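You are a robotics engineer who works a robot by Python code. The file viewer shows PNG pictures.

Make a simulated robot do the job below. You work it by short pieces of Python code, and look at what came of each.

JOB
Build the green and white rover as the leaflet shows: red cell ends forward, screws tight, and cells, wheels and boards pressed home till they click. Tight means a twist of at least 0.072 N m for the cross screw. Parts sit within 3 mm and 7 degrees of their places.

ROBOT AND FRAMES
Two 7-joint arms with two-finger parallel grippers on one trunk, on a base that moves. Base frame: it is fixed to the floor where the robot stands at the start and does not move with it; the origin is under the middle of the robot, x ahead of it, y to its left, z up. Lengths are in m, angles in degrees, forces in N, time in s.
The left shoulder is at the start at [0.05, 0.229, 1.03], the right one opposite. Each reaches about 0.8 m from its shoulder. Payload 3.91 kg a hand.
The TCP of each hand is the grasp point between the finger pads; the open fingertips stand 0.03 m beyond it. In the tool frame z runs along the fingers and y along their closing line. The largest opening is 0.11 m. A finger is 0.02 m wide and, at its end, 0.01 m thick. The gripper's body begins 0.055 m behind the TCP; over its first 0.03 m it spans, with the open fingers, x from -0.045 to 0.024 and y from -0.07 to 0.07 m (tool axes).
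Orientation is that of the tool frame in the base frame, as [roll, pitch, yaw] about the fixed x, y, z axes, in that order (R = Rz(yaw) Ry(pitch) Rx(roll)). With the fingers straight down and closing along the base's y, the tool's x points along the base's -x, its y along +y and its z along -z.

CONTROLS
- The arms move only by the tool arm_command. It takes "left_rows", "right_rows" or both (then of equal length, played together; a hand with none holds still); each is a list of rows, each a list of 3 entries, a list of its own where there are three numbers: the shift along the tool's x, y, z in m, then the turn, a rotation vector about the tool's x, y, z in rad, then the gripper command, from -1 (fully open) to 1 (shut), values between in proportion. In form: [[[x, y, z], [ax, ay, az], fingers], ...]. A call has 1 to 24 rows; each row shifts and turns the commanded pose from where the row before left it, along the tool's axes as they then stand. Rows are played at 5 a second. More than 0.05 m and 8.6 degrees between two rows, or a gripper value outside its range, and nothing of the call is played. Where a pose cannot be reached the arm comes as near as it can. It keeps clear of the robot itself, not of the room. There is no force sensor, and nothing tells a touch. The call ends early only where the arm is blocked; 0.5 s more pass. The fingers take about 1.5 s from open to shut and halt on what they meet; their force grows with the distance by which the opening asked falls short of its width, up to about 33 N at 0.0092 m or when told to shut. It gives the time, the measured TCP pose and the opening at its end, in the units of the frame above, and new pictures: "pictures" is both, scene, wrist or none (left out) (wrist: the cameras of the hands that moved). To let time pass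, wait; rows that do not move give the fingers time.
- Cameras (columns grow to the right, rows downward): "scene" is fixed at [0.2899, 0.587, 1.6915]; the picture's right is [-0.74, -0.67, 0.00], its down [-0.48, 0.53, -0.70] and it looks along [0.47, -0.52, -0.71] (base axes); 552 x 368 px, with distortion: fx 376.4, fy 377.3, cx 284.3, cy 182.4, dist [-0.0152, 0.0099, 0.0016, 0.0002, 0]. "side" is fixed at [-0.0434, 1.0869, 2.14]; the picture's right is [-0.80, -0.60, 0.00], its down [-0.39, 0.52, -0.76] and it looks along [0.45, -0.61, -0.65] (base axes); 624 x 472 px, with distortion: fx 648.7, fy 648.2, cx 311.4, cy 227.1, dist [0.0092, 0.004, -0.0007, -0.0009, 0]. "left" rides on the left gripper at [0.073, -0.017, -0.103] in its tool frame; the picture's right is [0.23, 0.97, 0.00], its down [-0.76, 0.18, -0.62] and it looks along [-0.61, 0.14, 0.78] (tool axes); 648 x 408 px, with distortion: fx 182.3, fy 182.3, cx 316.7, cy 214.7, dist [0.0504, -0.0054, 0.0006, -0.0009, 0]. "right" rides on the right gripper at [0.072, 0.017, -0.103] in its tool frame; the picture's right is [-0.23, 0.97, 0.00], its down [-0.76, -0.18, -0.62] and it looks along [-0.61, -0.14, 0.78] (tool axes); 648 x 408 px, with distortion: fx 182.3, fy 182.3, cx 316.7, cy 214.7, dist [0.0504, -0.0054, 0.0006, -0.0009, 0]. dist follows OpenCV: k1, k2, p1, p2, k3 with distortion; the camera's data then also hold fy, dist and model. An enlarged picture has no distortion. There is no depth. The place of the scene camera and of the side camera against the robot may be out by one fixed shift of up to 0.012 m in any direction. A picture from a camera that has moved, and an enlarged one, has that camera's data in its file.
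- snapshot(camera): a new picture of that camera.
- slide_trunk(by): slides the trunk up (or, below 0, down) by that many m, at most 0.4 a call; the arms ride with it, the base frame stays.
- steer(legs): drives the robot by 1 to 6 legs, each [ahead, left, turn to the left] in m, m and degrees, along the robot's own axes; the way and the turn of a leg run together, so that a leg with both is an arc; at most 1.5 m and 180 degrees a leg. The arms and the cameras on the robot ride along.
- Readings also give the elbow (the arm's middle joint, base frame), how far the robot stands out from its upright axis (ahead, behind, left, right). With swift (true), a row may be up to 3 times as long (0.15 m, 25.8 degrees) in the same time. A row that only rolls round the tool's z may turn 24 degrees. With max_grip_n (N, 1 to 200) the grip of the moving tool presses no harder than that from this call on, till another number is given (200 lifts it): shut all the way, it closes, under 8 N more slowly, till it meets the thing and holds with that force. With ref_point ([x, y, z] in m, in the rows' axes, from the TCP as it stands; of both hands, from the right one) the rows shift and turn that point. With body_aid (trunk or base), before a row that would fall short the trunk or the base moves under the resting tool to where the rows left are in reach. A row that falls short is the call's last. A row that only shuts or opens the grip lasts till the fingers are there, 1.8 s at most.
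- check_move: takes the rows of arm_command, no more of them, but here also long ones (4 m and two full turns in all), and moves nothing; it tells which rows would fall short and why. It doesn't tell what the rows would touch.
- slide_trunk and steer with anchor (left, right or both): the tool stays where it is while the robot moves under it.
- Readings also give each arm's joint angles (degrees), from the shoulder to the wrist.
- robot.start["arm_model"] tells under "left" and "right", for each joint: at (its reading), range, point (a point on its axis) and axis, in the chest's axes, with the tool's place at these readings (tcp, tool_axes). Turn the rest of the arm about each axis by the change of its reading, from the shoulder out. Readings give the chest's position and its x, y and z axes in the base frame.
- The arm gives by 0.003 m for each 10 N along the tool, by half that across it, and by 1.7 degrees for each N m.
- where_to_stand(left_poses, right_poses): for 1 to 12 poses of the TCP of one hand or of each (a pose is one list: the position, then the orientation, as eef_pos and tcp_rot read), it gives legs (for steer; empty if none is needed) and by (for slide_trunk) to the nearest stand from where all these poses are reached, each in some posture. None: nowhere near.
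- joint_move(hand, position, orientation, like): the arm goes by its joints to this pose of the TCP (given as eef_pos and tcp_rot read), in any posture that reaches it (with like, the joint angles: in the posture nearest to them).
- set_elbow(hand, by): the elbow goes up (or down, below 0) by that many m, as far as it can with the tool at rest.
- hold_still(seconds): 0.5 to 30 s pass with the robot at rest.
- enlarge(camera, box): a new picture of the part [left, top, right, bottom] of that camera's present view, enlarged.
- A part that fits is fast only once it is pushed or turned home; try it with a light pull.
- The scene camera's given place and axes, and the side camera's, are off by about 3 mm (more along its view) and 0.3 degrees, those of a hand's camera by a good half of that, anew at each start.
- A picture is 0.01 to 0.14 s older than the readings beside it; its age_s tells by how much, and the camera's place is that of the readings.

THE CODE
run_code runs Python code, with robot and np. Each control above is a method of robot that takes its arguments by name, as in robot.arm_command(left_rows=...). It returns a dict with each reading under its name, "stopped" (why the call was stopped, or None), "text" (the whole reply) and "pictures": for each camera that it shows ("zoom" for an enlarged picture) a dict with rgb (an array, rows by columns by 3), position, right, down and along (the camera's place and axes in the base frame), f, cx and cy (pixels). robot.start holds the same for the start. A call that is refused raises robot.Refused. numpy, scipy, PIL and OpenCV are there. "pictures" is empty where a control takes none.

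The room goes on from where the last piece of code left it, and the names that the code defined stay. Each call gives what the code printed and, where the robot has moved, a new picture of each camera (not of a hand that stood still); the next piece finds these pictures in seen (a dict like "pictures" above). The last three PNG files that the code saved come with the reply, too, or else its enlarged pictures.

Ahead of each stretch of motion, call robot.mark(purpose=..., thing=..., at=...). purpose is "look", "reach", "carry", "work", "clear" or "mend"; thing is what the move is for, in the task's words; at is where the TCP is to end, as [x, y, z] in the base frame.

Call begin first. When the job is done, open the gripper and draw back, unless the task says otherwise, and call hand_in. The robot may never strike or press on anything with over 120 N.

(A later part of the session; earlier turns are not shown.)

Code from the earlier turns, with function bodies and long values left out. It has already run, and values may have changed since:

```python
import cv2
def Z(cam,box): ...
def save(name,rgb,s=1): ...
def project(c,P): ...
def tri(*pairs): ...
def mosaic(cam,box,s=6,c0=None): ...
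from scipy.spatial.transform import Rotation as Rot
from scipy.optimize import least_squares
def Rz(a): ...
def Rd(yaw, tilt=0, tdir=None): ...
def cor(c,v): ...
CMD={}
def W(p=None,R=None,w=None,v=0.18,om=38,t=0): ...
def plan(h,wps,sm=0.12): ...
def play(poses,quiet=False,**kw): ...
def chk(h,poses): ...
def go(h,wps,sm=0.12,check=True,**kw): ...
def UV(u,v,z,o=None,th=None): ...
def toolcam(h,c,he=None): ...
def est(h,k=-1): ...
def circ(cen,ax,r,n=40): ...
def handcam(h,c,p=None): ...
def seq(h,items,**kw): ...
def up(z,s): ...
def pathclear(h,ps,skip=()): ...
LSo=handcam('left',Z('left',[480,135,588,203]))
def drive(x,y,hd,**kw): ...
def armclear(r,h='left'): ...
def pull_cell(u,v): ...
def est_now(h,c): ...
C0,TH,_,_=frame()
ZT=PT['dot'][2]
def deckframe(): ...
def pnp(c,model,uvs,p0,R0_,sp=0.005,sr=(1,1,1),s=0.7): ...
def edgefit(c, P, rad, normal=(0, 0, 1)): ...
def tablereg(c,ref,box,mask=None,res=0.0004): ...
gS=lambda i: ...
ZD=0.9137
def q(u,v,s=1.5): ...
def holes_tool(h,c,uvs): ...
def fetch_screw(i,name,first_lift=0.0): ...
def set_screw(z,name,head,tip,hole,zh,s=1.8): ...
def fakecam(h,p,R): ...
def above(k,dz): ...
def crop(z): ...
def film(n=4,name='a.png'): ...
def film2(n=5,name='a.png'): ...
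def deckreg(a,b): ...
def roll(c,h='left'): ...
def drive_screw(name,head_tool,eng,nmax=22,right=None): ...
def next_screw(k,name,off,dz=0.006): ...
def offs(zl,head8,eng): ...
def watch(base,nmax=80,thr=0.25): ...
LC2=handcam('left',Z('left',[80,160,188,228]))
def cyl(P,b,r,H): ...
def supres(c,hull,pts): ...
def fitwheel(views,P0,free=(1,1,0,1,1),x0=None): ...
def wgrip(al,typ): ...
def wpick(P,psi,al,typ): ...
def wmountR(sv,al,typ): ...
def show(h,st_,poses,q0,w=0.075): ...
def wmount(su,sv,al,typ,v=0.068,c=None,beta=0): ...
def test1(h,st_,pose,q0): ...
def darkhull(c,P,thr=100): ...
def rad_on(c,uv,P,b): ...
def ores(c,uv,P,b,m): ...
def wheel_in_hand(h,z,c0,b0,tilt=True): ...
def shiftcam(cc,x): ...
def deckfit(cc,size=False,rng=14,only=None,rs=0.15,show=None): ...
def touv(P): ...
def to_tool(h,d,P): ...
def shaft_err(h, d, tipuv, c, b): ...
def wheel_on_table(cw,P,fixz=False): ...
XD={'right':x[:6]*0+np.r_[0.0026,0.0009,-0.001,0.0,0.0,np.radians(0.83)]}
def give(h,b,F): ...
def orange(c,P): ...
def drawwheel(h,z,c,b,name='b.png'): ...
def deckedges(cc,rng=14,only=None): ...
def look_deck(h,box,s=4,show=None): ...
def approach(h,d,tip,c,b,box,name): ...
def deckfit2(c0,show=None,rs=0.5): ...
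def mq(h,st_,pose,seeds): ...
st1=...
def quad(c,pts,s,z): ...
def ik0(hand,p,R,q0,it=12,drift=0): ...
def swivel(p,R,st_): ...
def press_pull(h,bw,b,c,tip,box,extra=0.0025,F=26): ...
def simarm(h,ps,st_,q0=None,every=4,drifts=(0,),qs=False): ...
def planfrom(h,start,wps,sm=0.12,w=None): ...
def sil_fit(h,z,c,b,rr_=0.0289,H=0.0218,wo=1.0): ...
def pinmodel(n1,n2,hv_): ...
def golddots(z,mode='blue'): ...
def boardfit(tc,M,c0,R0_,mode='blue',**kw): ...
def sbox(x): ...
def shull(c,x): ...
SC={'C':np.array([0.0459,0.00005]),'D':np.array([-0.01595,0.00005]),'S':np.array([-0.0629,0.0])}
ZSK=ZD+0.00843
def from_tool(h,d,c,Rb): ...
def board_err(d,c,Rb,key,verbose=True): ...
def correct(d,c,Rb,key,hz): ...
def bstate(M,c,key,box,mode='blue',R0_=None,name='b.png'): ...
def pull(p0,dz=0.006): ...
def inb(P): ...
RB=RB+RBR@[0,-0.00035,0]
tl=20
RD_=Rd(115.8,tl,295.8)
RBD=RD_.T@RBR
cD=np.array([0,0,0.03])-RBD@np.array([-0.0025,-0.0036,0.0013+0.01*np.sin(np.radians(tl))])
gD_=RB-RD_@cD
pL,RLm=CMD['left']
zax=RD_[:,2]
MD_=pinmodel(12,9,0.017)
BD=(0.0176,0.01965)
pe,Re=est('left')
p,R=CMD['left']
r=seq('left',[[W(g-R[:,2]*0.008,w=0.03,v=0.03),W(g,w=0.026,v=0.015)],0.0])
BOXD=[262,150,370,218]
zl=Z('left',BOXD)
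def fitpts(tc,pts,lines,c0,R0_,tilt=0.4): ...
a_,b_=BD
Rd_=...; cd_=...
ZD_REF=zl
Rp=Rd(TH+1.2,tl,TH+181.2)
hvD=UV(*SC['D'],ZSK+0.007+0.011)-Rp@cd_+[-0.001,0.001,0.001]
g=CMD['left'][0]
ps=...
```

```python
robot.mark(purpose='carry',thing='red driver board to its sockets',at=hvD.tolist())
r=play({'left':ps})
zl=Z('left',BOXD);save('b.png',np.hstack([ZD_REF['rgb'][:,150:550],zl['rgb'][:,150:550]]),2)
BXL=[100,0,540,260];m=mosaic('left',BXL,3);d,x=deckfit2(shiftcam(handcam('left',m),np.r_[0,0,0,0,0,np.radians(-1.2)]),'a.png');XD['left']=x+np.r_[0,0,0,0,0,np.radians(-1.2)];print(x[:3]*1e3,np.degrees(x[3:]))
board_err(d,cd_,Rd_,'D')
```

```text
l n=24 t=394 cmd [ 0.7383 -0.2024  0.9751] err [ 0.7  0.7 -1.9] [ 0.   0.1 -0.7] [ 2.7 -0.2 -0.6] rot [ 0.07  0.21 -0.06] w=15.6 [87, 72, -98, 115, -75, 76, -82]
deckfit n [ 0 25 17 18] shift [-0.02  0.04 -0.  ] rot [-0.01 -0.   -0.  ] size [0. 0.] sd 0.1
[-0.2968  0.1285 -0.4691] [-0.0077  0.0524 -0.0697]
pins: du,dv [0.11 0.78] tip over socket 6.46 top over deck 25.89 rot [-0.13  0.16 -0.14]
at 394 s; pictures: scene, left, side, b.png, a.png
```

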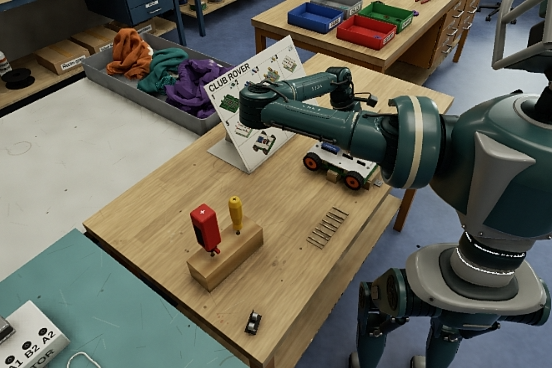

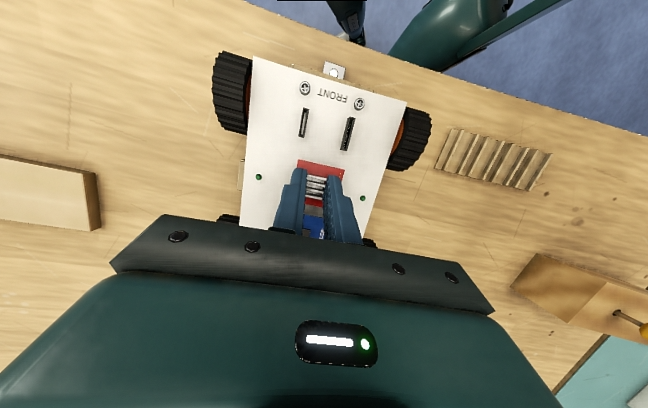

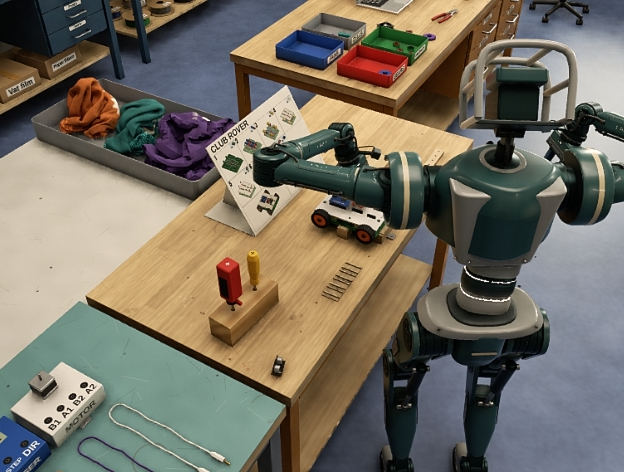

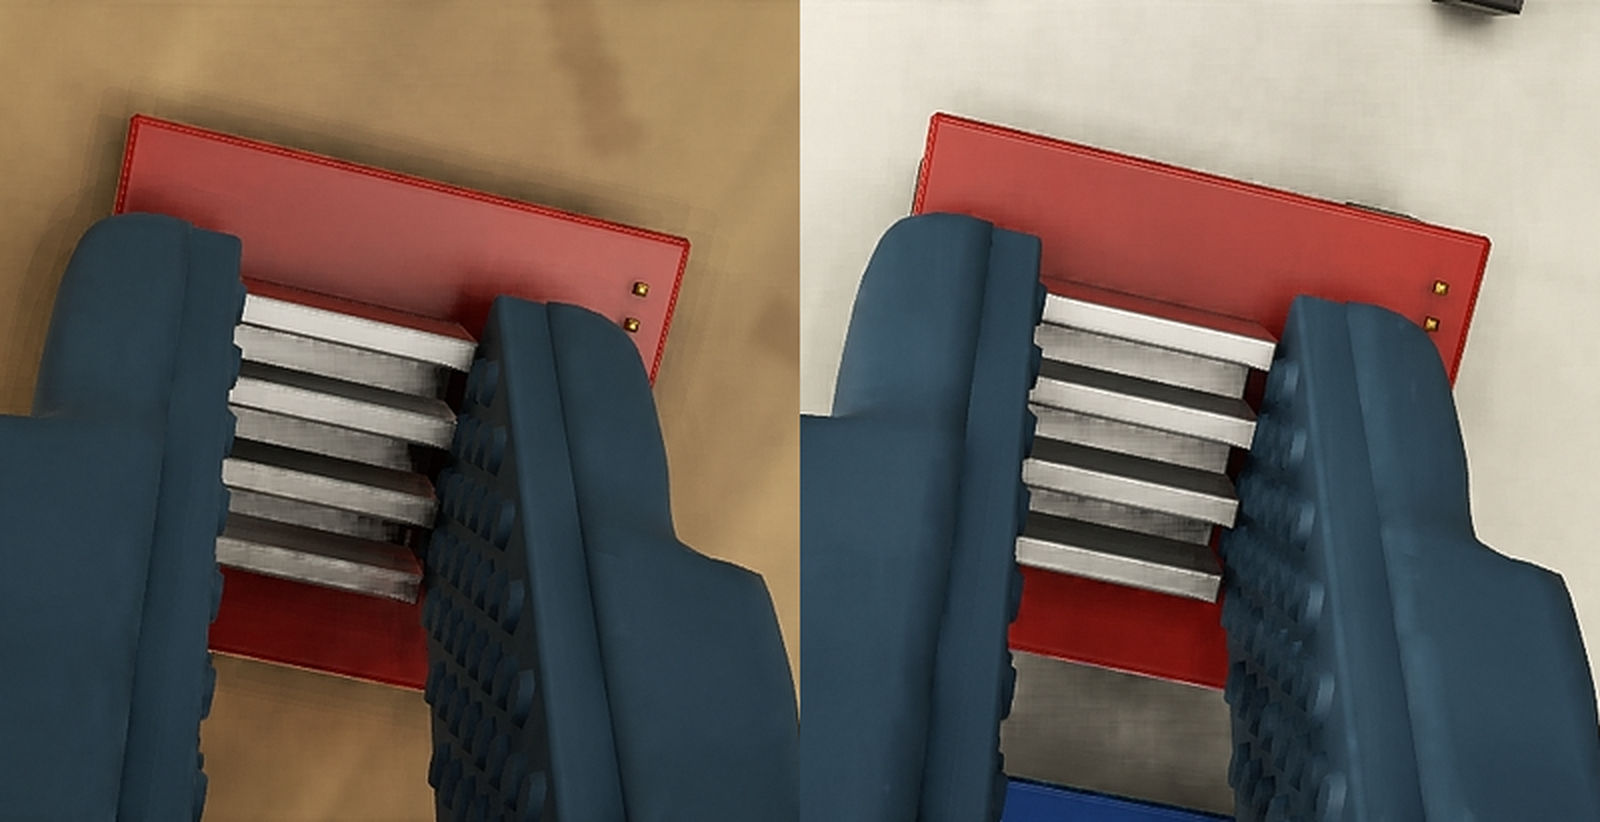

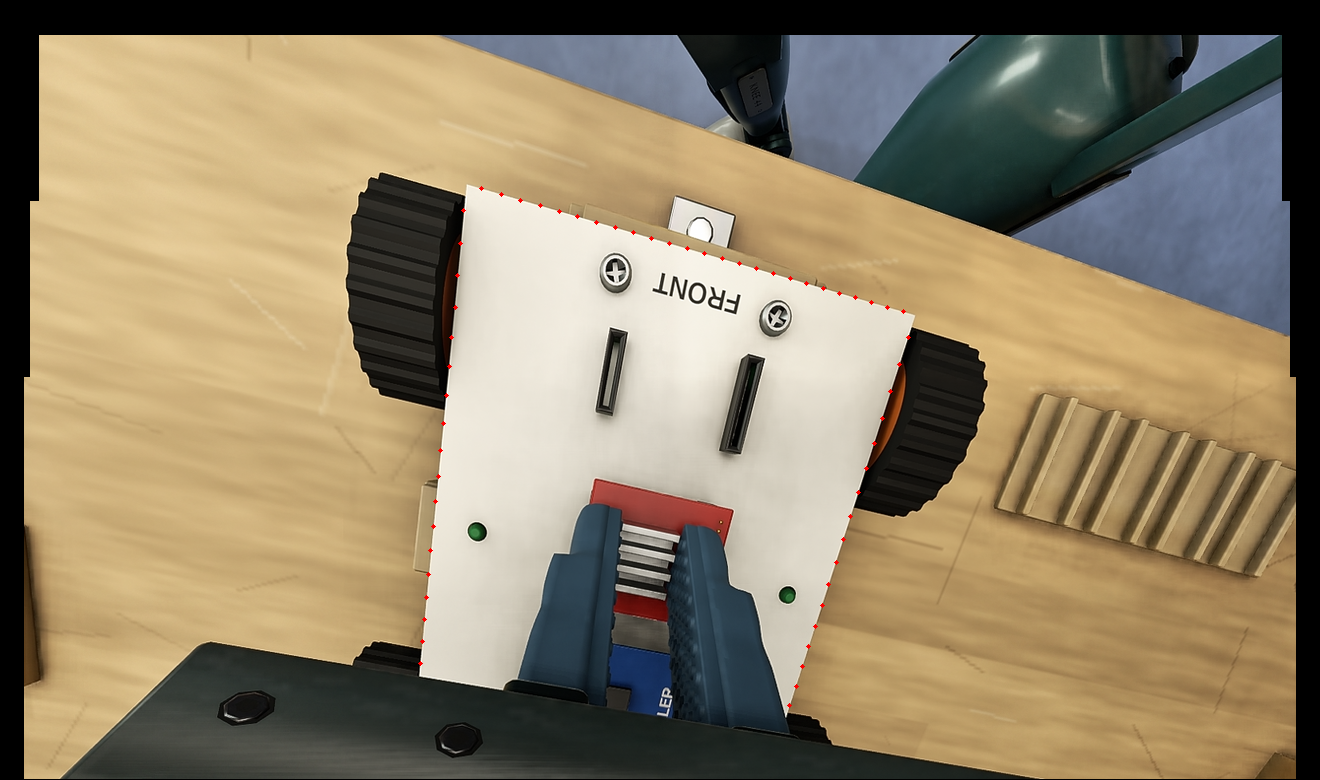

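```python
pn,Rn=correct(d,cd_,Rd_,'D',0.0015)
r=go('left',[W(pn+[0,0,0.003],Rn,t=0.4),W(pn,v=0.01)],sm=0.06,check=False)
d=look_deck('left',BXL,3);pn,Rn=correct(d,cd_,Rd_,'D',0.001);assert np.linalg.norm(pn-CMD['left'][0])<0.003
robot.mark(purpose='work',thing='press the red driver board into its sockets',at=(pn+[0,0,-0.0075]).tolist())
r=go('left',[W(pn,Rn,t=0.4),W(pn+[0,0,-0.0072],v=0.008)],sm=0.06,check=False)
d=look_deck('left',BXL,3);board_err(d,cd_,Rd_,'D')
zl=Z('left',BOXD);save('b.png',np.hstack([ZD_REF['rgb'][:,150:550],zl['rgb'][:,150:550]]),2)
```

```text
pins: du,dv [0.11 0.78] tip over socket 6.46 top over deck 25.89 rot [-0.13  0.16 -0.14]
l n=5 t=395 cmd [ 0.7383 -0.2032  0.9701] err [ 2.2  0.2 -0.3] [0.5 0.1 0. ] [ 1.5 -1.5 -0.3] rot [-0.03  0.2  -0.16] w=15.6 [86, 71, -99, 114, -76, 76, -82]
deckfit n [ 0 25 18 18] shift [ 0.   -0.03  0.01] rot [ 0.01 -0.   -0.  ] size [0. 0.] sd 0.1
pins: du,dv [ 0.35 -0.45] tip over socket 2.07 top over deck 21.50 rot [-0.16  0.24 -0.09]
l n=8 t=397 cmd [ 0.7379 -0.2028  0.9619] err [ 0.8  0.3 -0.1] [0.  0.3 0.2] [ 2.  -0.2  0.1] rot [-0.    0.    0.15] w=15.7 [86, 71, -99, 114, -77, 75, -81]
deckfit n [ 0 25 17 17] shift [ 0.   -0.05 -0.  ] rot [ 0.01 -0.   -0.  ] size [0. 0.] sd 0.08
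pins: du,dv [-0.01  0.06] tip over socket -6.21 top over deck 13.22 rot [-0.06  0.07  0.36]
at 397 s; pictures: scene, left, side, b.png
```

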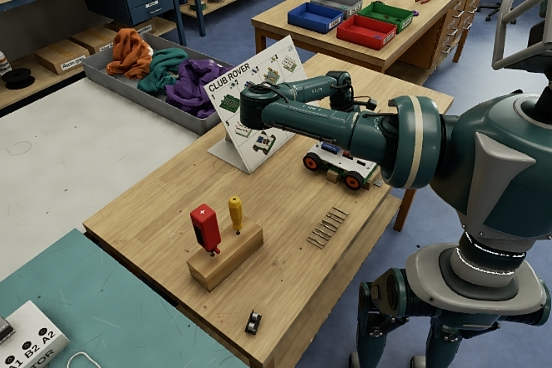

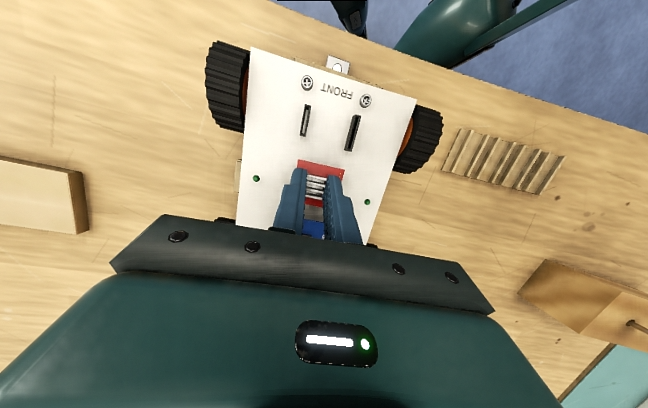

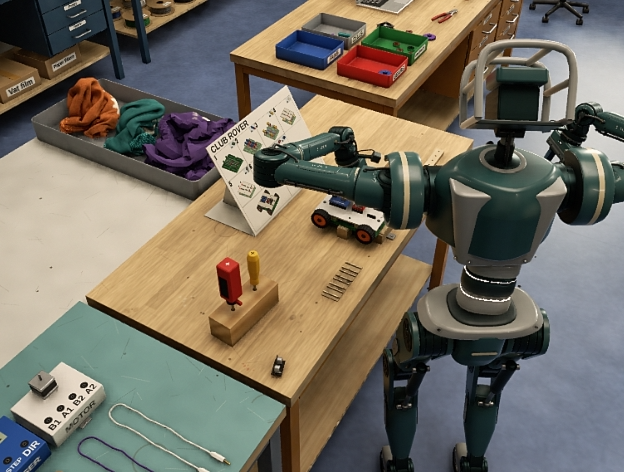

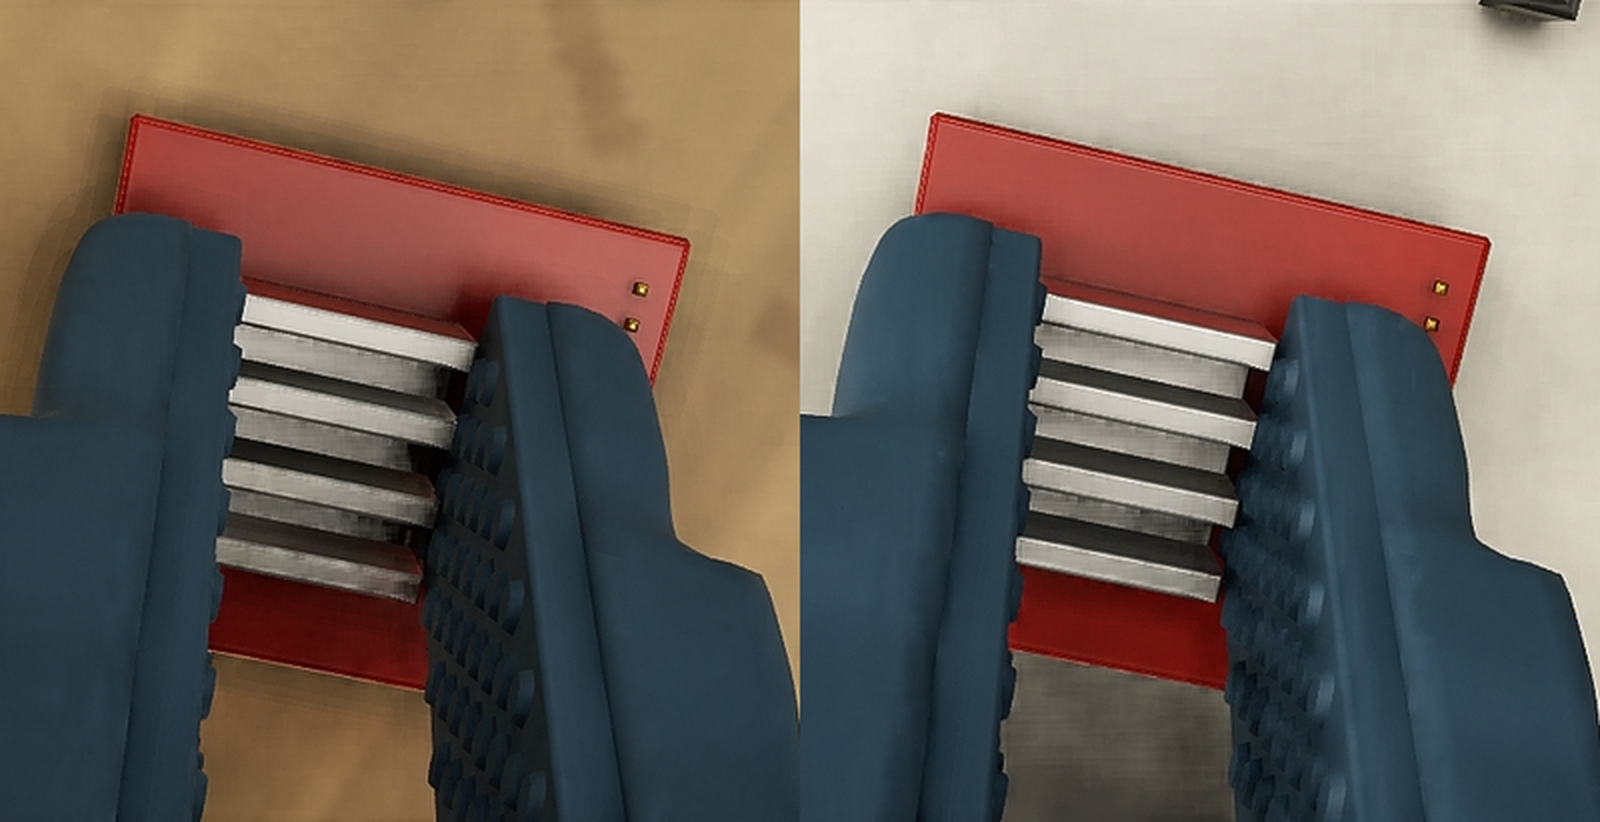

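```python
p0=CMD['left'][0].copy();R=CMD['left'][1];bd=R.T@[0,0,-1.]
r=go('left',[W(p0+[0,0,-0.0005],t=0.2),W(p0+[0,0,-0.0005]+give('left',bd,28),t=1.0),W(t=0.3)],sm=0.06,check=False)
d=look_deck('left',BXL,3);board_err(d,cd_,Rd_,'D');z1=Z('left',BOXD)
pull(p0+[0,0,-0.0003],0.0055)
d=look_deck('left',BXL,3);board_err(d,cd_,Rd_,'D');z2=Z('left',BOXD)
save('b.png',np.hstack([z1['rgb'][:,150:550],z2['rgb'][:,150:550]]),2)
```

```text
l n=9 t=399 cmd [ 0.7366 -0.203   0.9534] err [2.1 0.3 8.3] [2.7 0.1 8.1] [ 3.4 -0.3  8.4] rot [0.08 0.11 0.12] w=15.6 [85, 71, -99, 114, -77, 75, -82]
deckfit n [ 0 25 17 17] shift [-0.07 -0.12 -0.01] rot [ 0.03 -0.02 -0.01] size [0. 0.] sd 0.07
pins: du,dv [-0.03  0.06] tip over socket -6.46 top over deck 12.97 rot [-0.02  0.03  0.34]
l n=4 t=400 cmd [ 0.7379 -0.2028  0.9616] err [0.9 0.1 0.2] [ 0.3 -1.  -0.3] [ 2.2 -0.5  0.4] rot [0.08 0.11 0.12] w=15.6 [85, 71, -99, 114, -77, 75, -81]
l n=6 t=402 cmd [ 0.7379 -0.2028  0.9671] err [ 1.2 -0.5 -1.6] [ 0.9 -0.6 -1. ] [ 1.8 -0.6 -3.3] rot [0.08 0.11 0.12] w=16.0 [86, 71, -98, 114, -76, 75, -81]
deckfit n [ 0 25 17 18] shift [ 0.   -0.    0.01] rot [-0.  0.  0.] size [0. 0.] sd 0.07
pins: du,dv [0.41 0.15] tip over socket -3.74 top over deck 15.69 rot [-0.02  0.06  0.41]
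at 402 s; pictures: scene, left, side, b.png
```

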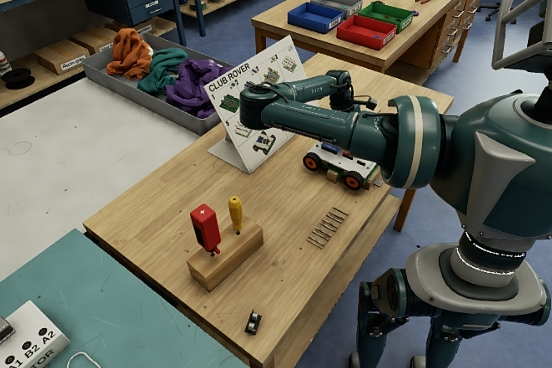

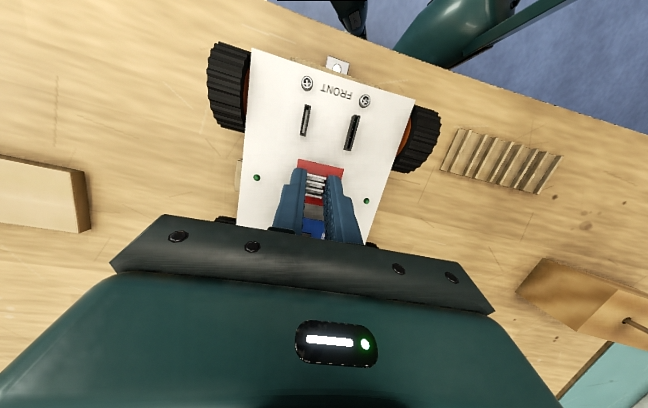

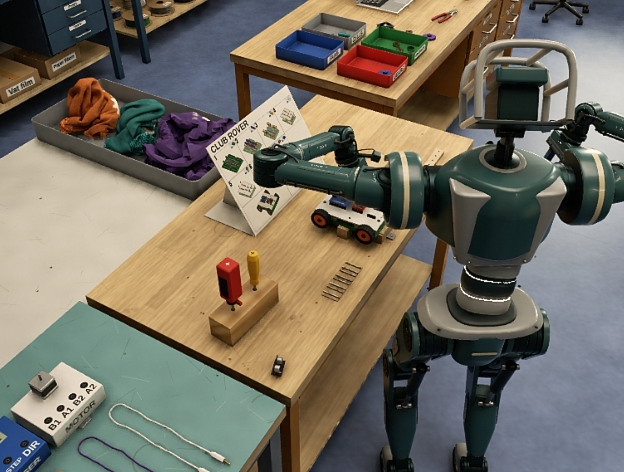

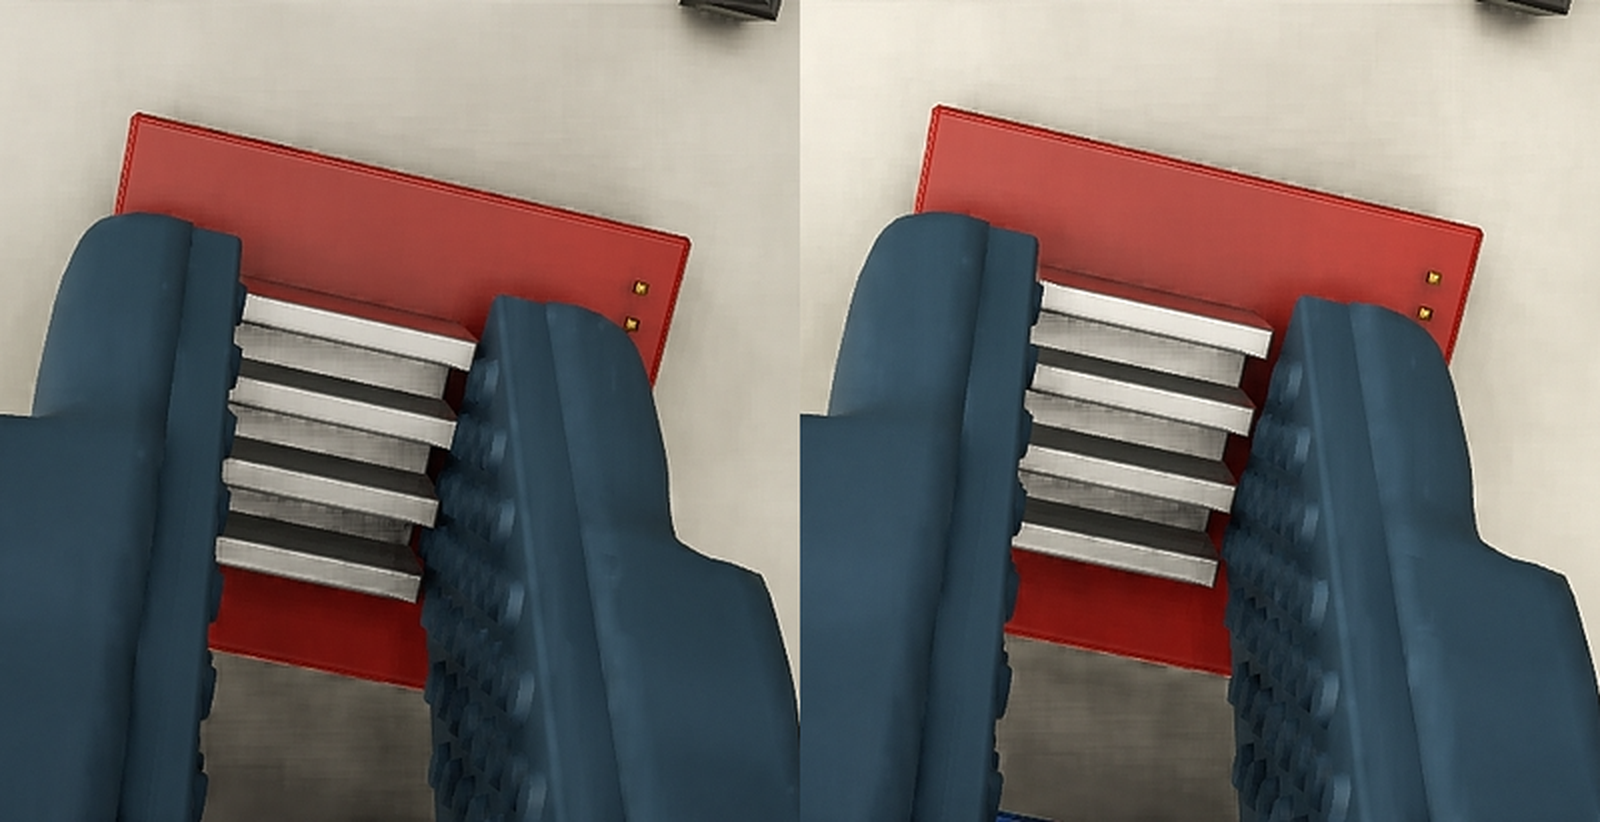

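```python
zs1=cor(Z('scene',[210,292,302,353]),'S');zs2=cor(Z('side',[226,326,330,404]),'D')
save('a.png',np.hstack([zs1['rgb'][80:300,160:380],zs2['rgb'][130:350,210:430]]),3.5)
print(LSo['rgb'].shape,LSo['position'],project(LSo,[0.59,0.365,0.87]));save('b.png',LSo['rgb'],1.5)
save('c.png',LC2['rgb'][130:270,210:440],5)
```

```text
(411, 648, 3) [0.7365 0.007  1.1226] [[363.4468 217.0998]]
at 402 s; pictures: a.png, b.png, c.png
```

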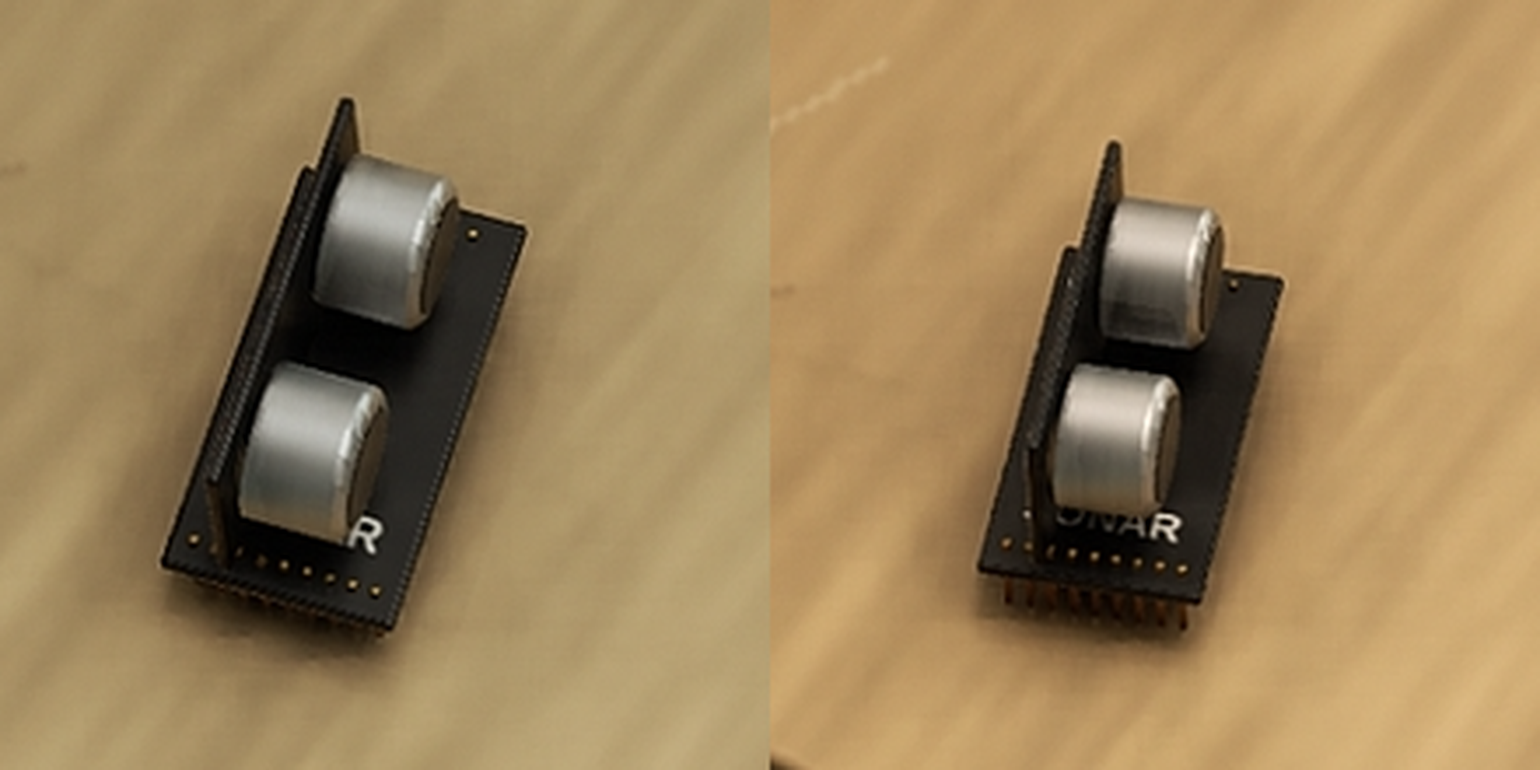

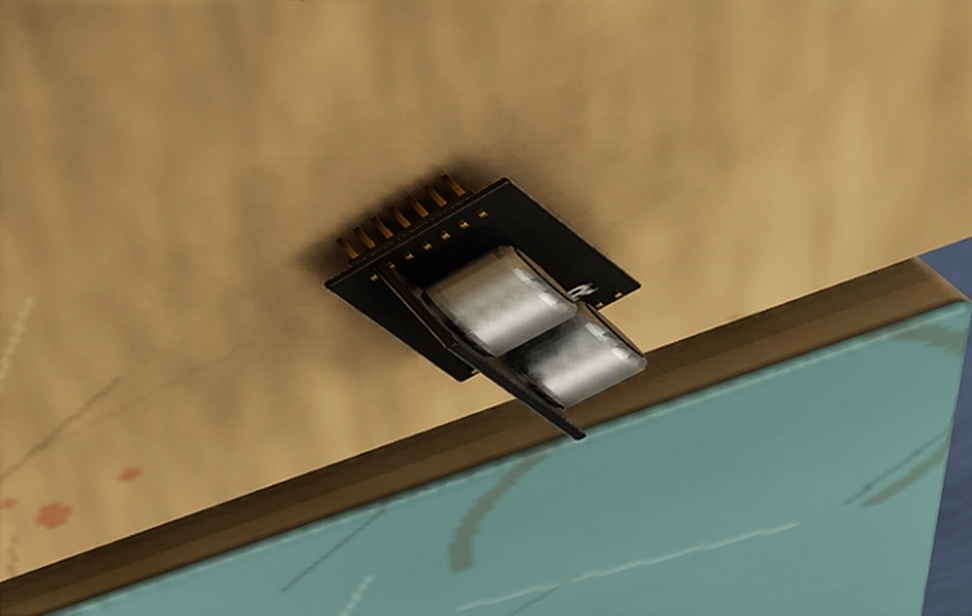

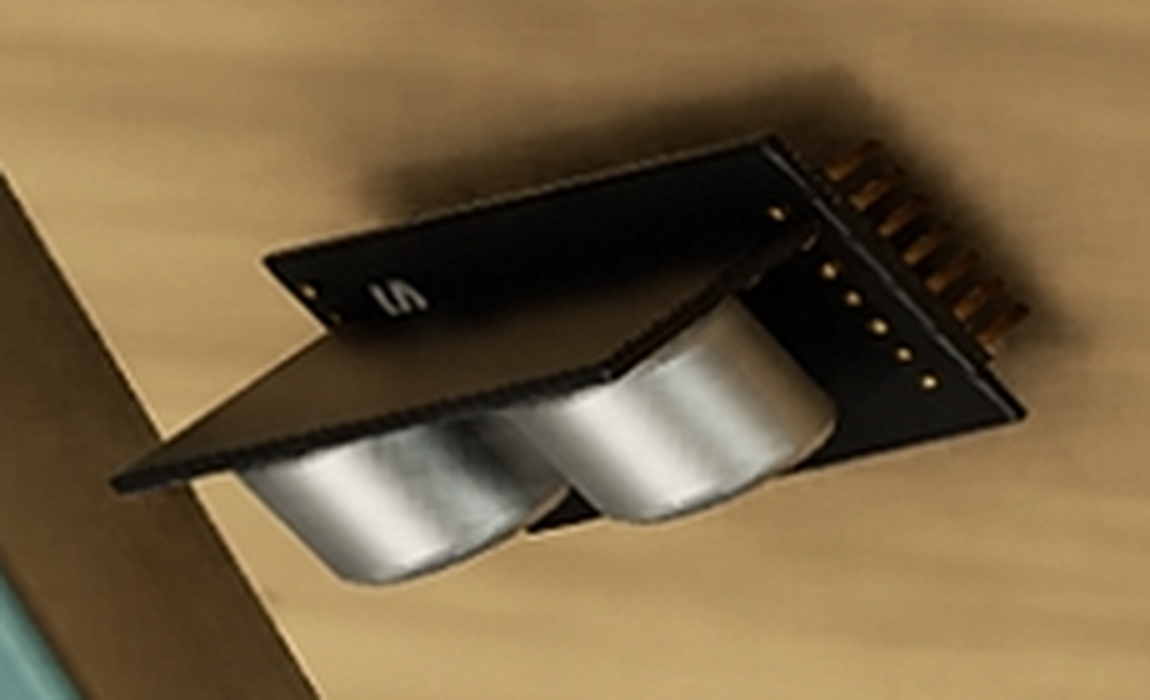

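```python
def c5(a): return (210+(a[0]+0.5)/5-0.5,130+(a[1]+0.5)/5-0.5)
P1=quad(LSo,[(326,286),(507,183),(640,287),(461,381)],1.5,ZT+0.011)
P2=quad(LC2,[c5(a) for a in[(765,146),(1022,415),(527,530),(266,262)]],1,ZT+0.011)
def c35(a,o): return (o[0]+(a[0]+0.5)/3.5-0.5,o[1]+(a[1]+0.5)/3.5-0.5)
P3=quad(zs1,[c35(a,(160,80)) for a in[(305,168),(526,228),(392,626),(163,564)]],1,ZT+0.011)
SB=P2.mean(0);e=(P2[0]-P2[1]+P2[3]-P2[2]);e2=(P2[3]-P2[0]+P2[2]-P2[1]);ys=(np.degrees(np.arctan2(e[1],e[0]))+np.degrees(np.arctan2(e2[1],e2[0]))-90)/2;print(SB,ys);RS_=Rz(ys)
def ins(P): return (RS_.T@(P-SB)*1e3).round(1)
for a,b in[((452,345),(603,378)),((582,437),(115,487))]:
    P,er=tri((LSo,q(*a,1.5)),(LC2,c5(b)));print('plate top',ins(P),er)
for a,b in[((346,101),(603,378)),((213,478),(115,487))]:
    P,er=tri((zs1,c35(a,(160,80))),(LC2,c5(b)));print('plate top',ins(P),er)
def sonar_lines(c,P,R,pu=0.0065,ph=0.022,el=0.012,ev=0.0118,ez=0.0125,er=0.0078):
    L=[np.array([[a*0.0138,b*0.0225,0] for a,b in((1,1),(1,-1),(-1,-1),(-1,1),(1,1))]),np.array([[pu,b*0.0215,h] for b,h in((1,0),(1,ph),(-1,ph),(-1,0))])]
    for s in(1,-1):
        for u_ in(pu-0.0008,pu-0.0008-el): L.append(circ(np.array([u_,s*ev,ez]),[1,0,0],er))
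    return [project(c,P+l@R.T) for l in L]
im=up(LC2,5)
for l in sonar_lines(LC2,SB,RS_): cv2.polylines(im,[np.round((l*5+2)*16).astype(np.int32)],False,(0,255,0),1,cv2.LINE_AA,4)
save('a.png',im[650:1350,1050:2200])
im=up(zs1,5)
for l in sonar_lines(zs1,P3.mean(0),RS_): cv2.polylines(im,[np.round((l*5+2)*16).astype(np.int32)],False,(0,255,0),1,cv2.LINE_AA,4)
save('b.png',im[450:1400,900:1700])
```

```text
0.8601 centre [0.5938 0.3617 0.8601] sides [25.1 45.1 25.2 45.7] dirs [-155.6  116.4   25.9  -63.7]
0.8601 centre [0.5937 0.3618 0.8601] sides [24.7 46.1 25.1 44.9] dirs [-151.8  116.4   25.5  -64.1]
0.8601 centre [0.5931 0.3637 0.8601] sides [25.4 45.3 25.4 45.5] dirs [-153.7  116.2   26.9  -63.8]
[0.5937 0.3618 0.8601] 26.504162128348128
plate top [  5.7 -21.3  22. ] [0.0002895500364443791, 0.00028955003644437314]
plate top [ 5.9 22.6 21.2] [7.35904925716221e-05, 7.359049257137409e-05]
plate top [  5.9 -19.9  21.4] [0.0005946540753810766, 0.0005946540753810348]
plate top [ 6.2 22.9 21.3] [0.00035931123043493195, 0.000359311230434991]
at 402 s; pictures: a.png, b.png
```

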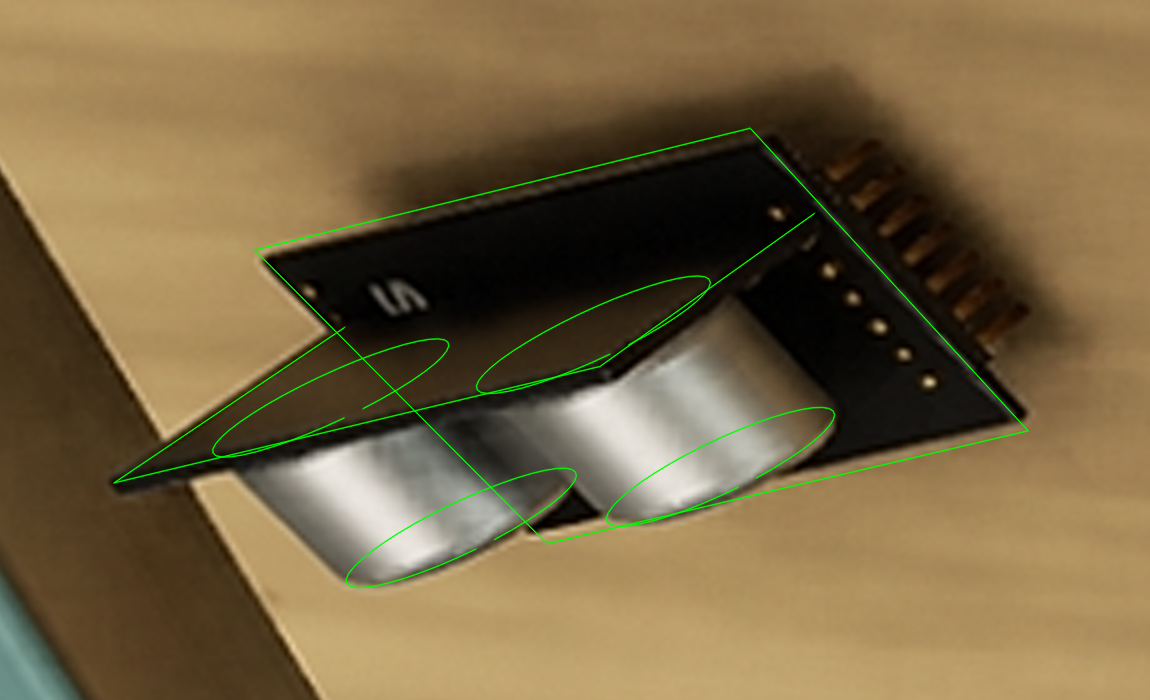

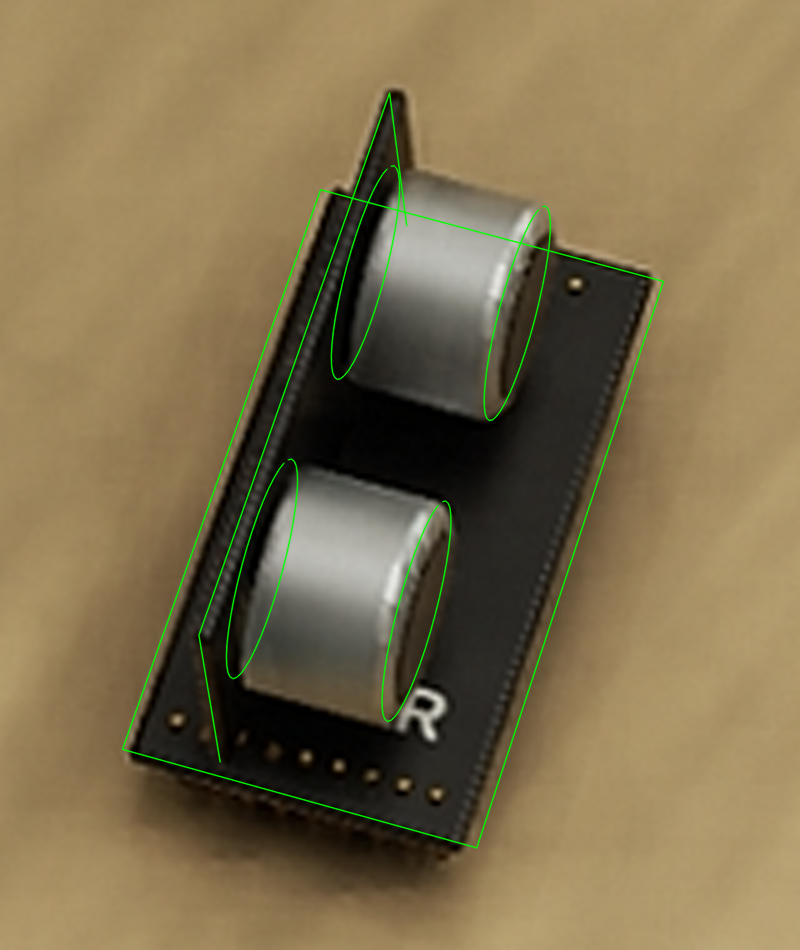

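```python
SB=np.array([0.5937,0.362,ZT+0.011]);ys=26.3;gS=SB+[0,0,0.0235];RSg=Rd(ys+90);pL,RLm=CMD['left']
ps=planfrom('left',(pL,RLm),[W(pL-RLm[:,2]*0.035,v=0.08),W([0.66,0.1,1.02],Rd(70),0.045,om=40,v=0.2),W(gS+[0,-0.02,0.09],RSg,om=40,v=0.2),W(gS+[0,0,0.03],v=0.1),W(gS)],w=0.028)
print(len(ps),chk('left',ps)[:600],pathclear('left',ps));simarm('left',ps,st1,drifts=(0,0.05))
for hd_,xy in[(-20,(0.302,-0.09)),(-10,(0.302,-0.09))]:
    st2=(xy[0],xy[1],hd_,st1[3]);Rr=Rz(hd_-st1[2]);o=np.array([st1[0],st1[1],0]);p1=pL-RLm[:,2]*0.035+[0,0,0.03];p2=o+Rr@(p1-o);print(hd_,p2)
    q1=simarm('left',planfrom('left',(pL,RLm),[W(p1)]),st1)
    ps=planfrom('left',(p2,Rr@RLm),[W([0.63,0.25,1.0],Rd(100),0.045,om=40,v=0.2),W(gS+[0,-0.01,0.07],RSg,om=40,v=0.2),W(gS+[0,0,0.03],v=0.1),W(gS)],w=0.028);print(pathclear('left',ps));qe=simarm('left',ps,st2,q1)
    plS=UV(*SC['S'],ZD+0.013+0.0235)
    ps=planfrom('left',(gS,RSg),[W(gS+[0,-0.01,0.08]),W(plS+[-0.005,0.03,0.06],Rd(TH+91)),W(plS+[0,0,0.015]),W(plS)],w=0.028);print(pathclear('left',ps));simarm('left',ps,st2,qe)
```

```text
23 left hand would fall short: row 8, 9, 10, 11 (row 8: joint 4 at its end (1 is at the shoulder); short by 0.022 m and 4.0 degrees; another posture of the arm reaches the last pose; with body_aid the robot looks for a place from which the rows are in reach) {'leaflet': 221, 'red': 67, 'yellow': 57, 'block': 75, 'table': 5, 'rover': 23, 'stand': 200}
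  min (72, 'yellow') [137, 106, 116, 116, 86, 96, 90] err 85.9 end [44, 139, -145, 110, 1, 13, -142] [0.58 0.28 1.36] margins [78, 2, 2, 2, 72, 26, 30]
  min (79, 'yellow') [135, 104, 150, 87, 86, 96, 93] err 76.1 end [46, 141, -145, 110, -13, 13, -129] [0.56 0.28 1.36] margins [85, 2, 2, 2, 75, 33, 34]
-20 [0.742  0.0496 1.0299]
  min (138, 'yellow') [138, 145] err 0.0 end [93, 73, -94, 114, -70, 85, -81] [0.81 0.11 1.21] margins [77, 74, 49, 29, 89, 30, 91]
{'leaflet': 218, 'red': 48, 'yellow': 19, 'block': 68, 'table': 5, 'rover': 181, 'stand': 188}
  min (94, 'red') [97, 109, 107, 100, 94] err 0.0 end [92, 133, -119, 122, -106, 67, -52] [0.32 0.4  1.19] margins [76, 11, 28, 5, 58, 28, 93]
{'leaflet': 264, 'red': 67, 'yellow': 70, 'block': 81, 'table': 13, 'rover': 4, 'stand': 270}
  min (94, 'red') [94, 105, 110, 96, 132, 145, 145] err 34.2 end [88, 19, -101, 103, -94, 79, 21] [0.74 0.08 1.2 ] margins [76, 10, 30, 2, 58, 30, 120]
-10 [0.7111 0.1239 1.0299]
  min (138, 'yellow') [138, 145] err 0.0 end [93, 73, -94, 114, -70, 85, -81] [0.81 0.11 1.21] margins [77, 74, 49, 29, 89, 30, 91]
{'leaflet': 266, 'red': 46, 'yellow': 17, 'block': 72, 'table': 5, 'rover': 249, 'stand': 240}
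  min (94, 'red') [98, 103, 102, 96, 94] err 0.0 end [86, 114, -116, 120, -104, 64, -44] [0.33 0.43 1.21] margins [76, 29, 31, 9, 60, 29, 93]
{'leaflet': 264, 'red': 67, 'yellow': 70, 'block': 81, 'table': 13, 'rover': 4, 'stand': 270}
  min (94, 'red') [94, 105, 136, 105, 129, 140, 140] err 0.0 end [86, 7, -99, 93, -94, 81, 14] [0.7  0.09 1.19] margins [78, 29, 33, 3, 60, 29, 127]
at 402 s; pictures: scene, side
```

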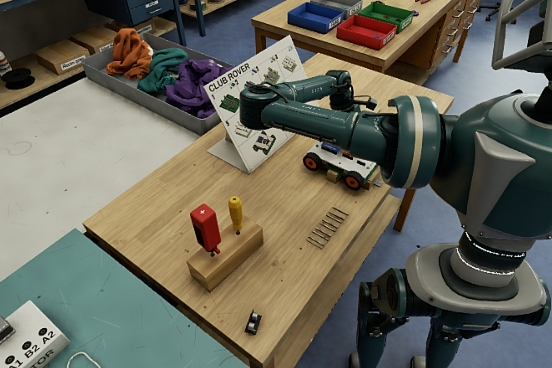

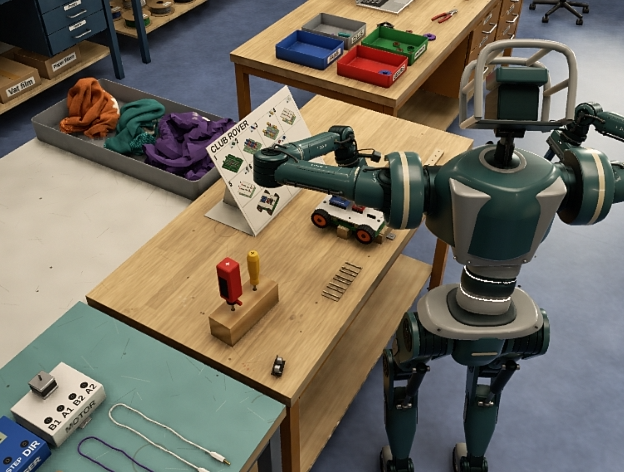

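```python
robot.mark(purpose='clear',thing='red driver board',at=[0.72,-0.2,1.03])
play({'left':[(pL+[0,0,-0.001],RLm,0.028)]},max_grip_n=200,quiet=True)
ps=plan('left',[W(pL+[0,0,0.025],v=0.07),W([0.72,-0.2,1.03],Rd(25),0.045,om=40)]);print(chk('left',ps)[:100],pathclear('left',ps))
r=play({'left':ps})
pe=est('left')[0];m=mosaic('left',[150,20,500,240],4);save('a.png',m['rgb'])
robot.mark(purpose='reach',thing='sonar board',at=gS.tolist())
r=drive(0.285,-0.135,-8);st2=(r['chest position'][0],r['chest position'][1],np.degrees(np.arctan2(r['chest axes'][0][1],r['chest axes'][0][0])),r['chest position'][2]);print(st2,armclear(r))
ps=plan('left',[W([0.615,0.25,1.0],Rd(105),0.045,om=40,v=0.2),W(gS+[0,-0.01,0.075],RSg,om=40,v=0.18),W(gS+[0,0,0.03],v=0.1)]);print(len(ps),chk('left',ps)[:200],pathclear('left',ps));simarm('left',ps,st2)
```

```text
every row is in reach {'leaflet': 221, 'red': 432, 'yellow': 358, 'block': 337, 'table': 88, 'rover': 21, 'stand': 200}
l n=8 t=405 cmd [ 0.72 -0.2   1.03] err [ 1.4 -0.3 -0.6] [ 2.8 -0.2 -0.7] [ 3.3  0.1 -1.7] rot [-0.13  0.05  0.1 ] w=44.6 [97, 69, -97, 129, -88, 88, -43]
None [0.2876, -0.134, -8.1] [0.2867, -0.1325, 1.2148] [0.6681, 0.0747, 1.0289] [0.6169, -0.4666, 1.0291] [0.538, 0.3473, 1.229]
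(0.2867, -0.1325, np.float64(-8.244348591828794), 1.2148) ({'red': 192, 'yellow': 232, 'leaflet': 567, 'table': 317}, {'red': 159, 'yellow': 162, 'leaflet': 369, 'table': 310})
12 every row is in reach {'leaflet': 294, 'red': 67, 'yellow': 61, 'block': 89, 'table': 35, 'rover': 217, 'stand': 285}
  min (96, 'red') [164, 126, 106, 96] err 0.0 end [91, 112, -112, 113, -99, 71, -54] [0.31 0.39 1.2 ] margins [73, 33, 35, 12, 65, 27, 118]
at 408 s; pictures: scene, right, left, side, a.png
```

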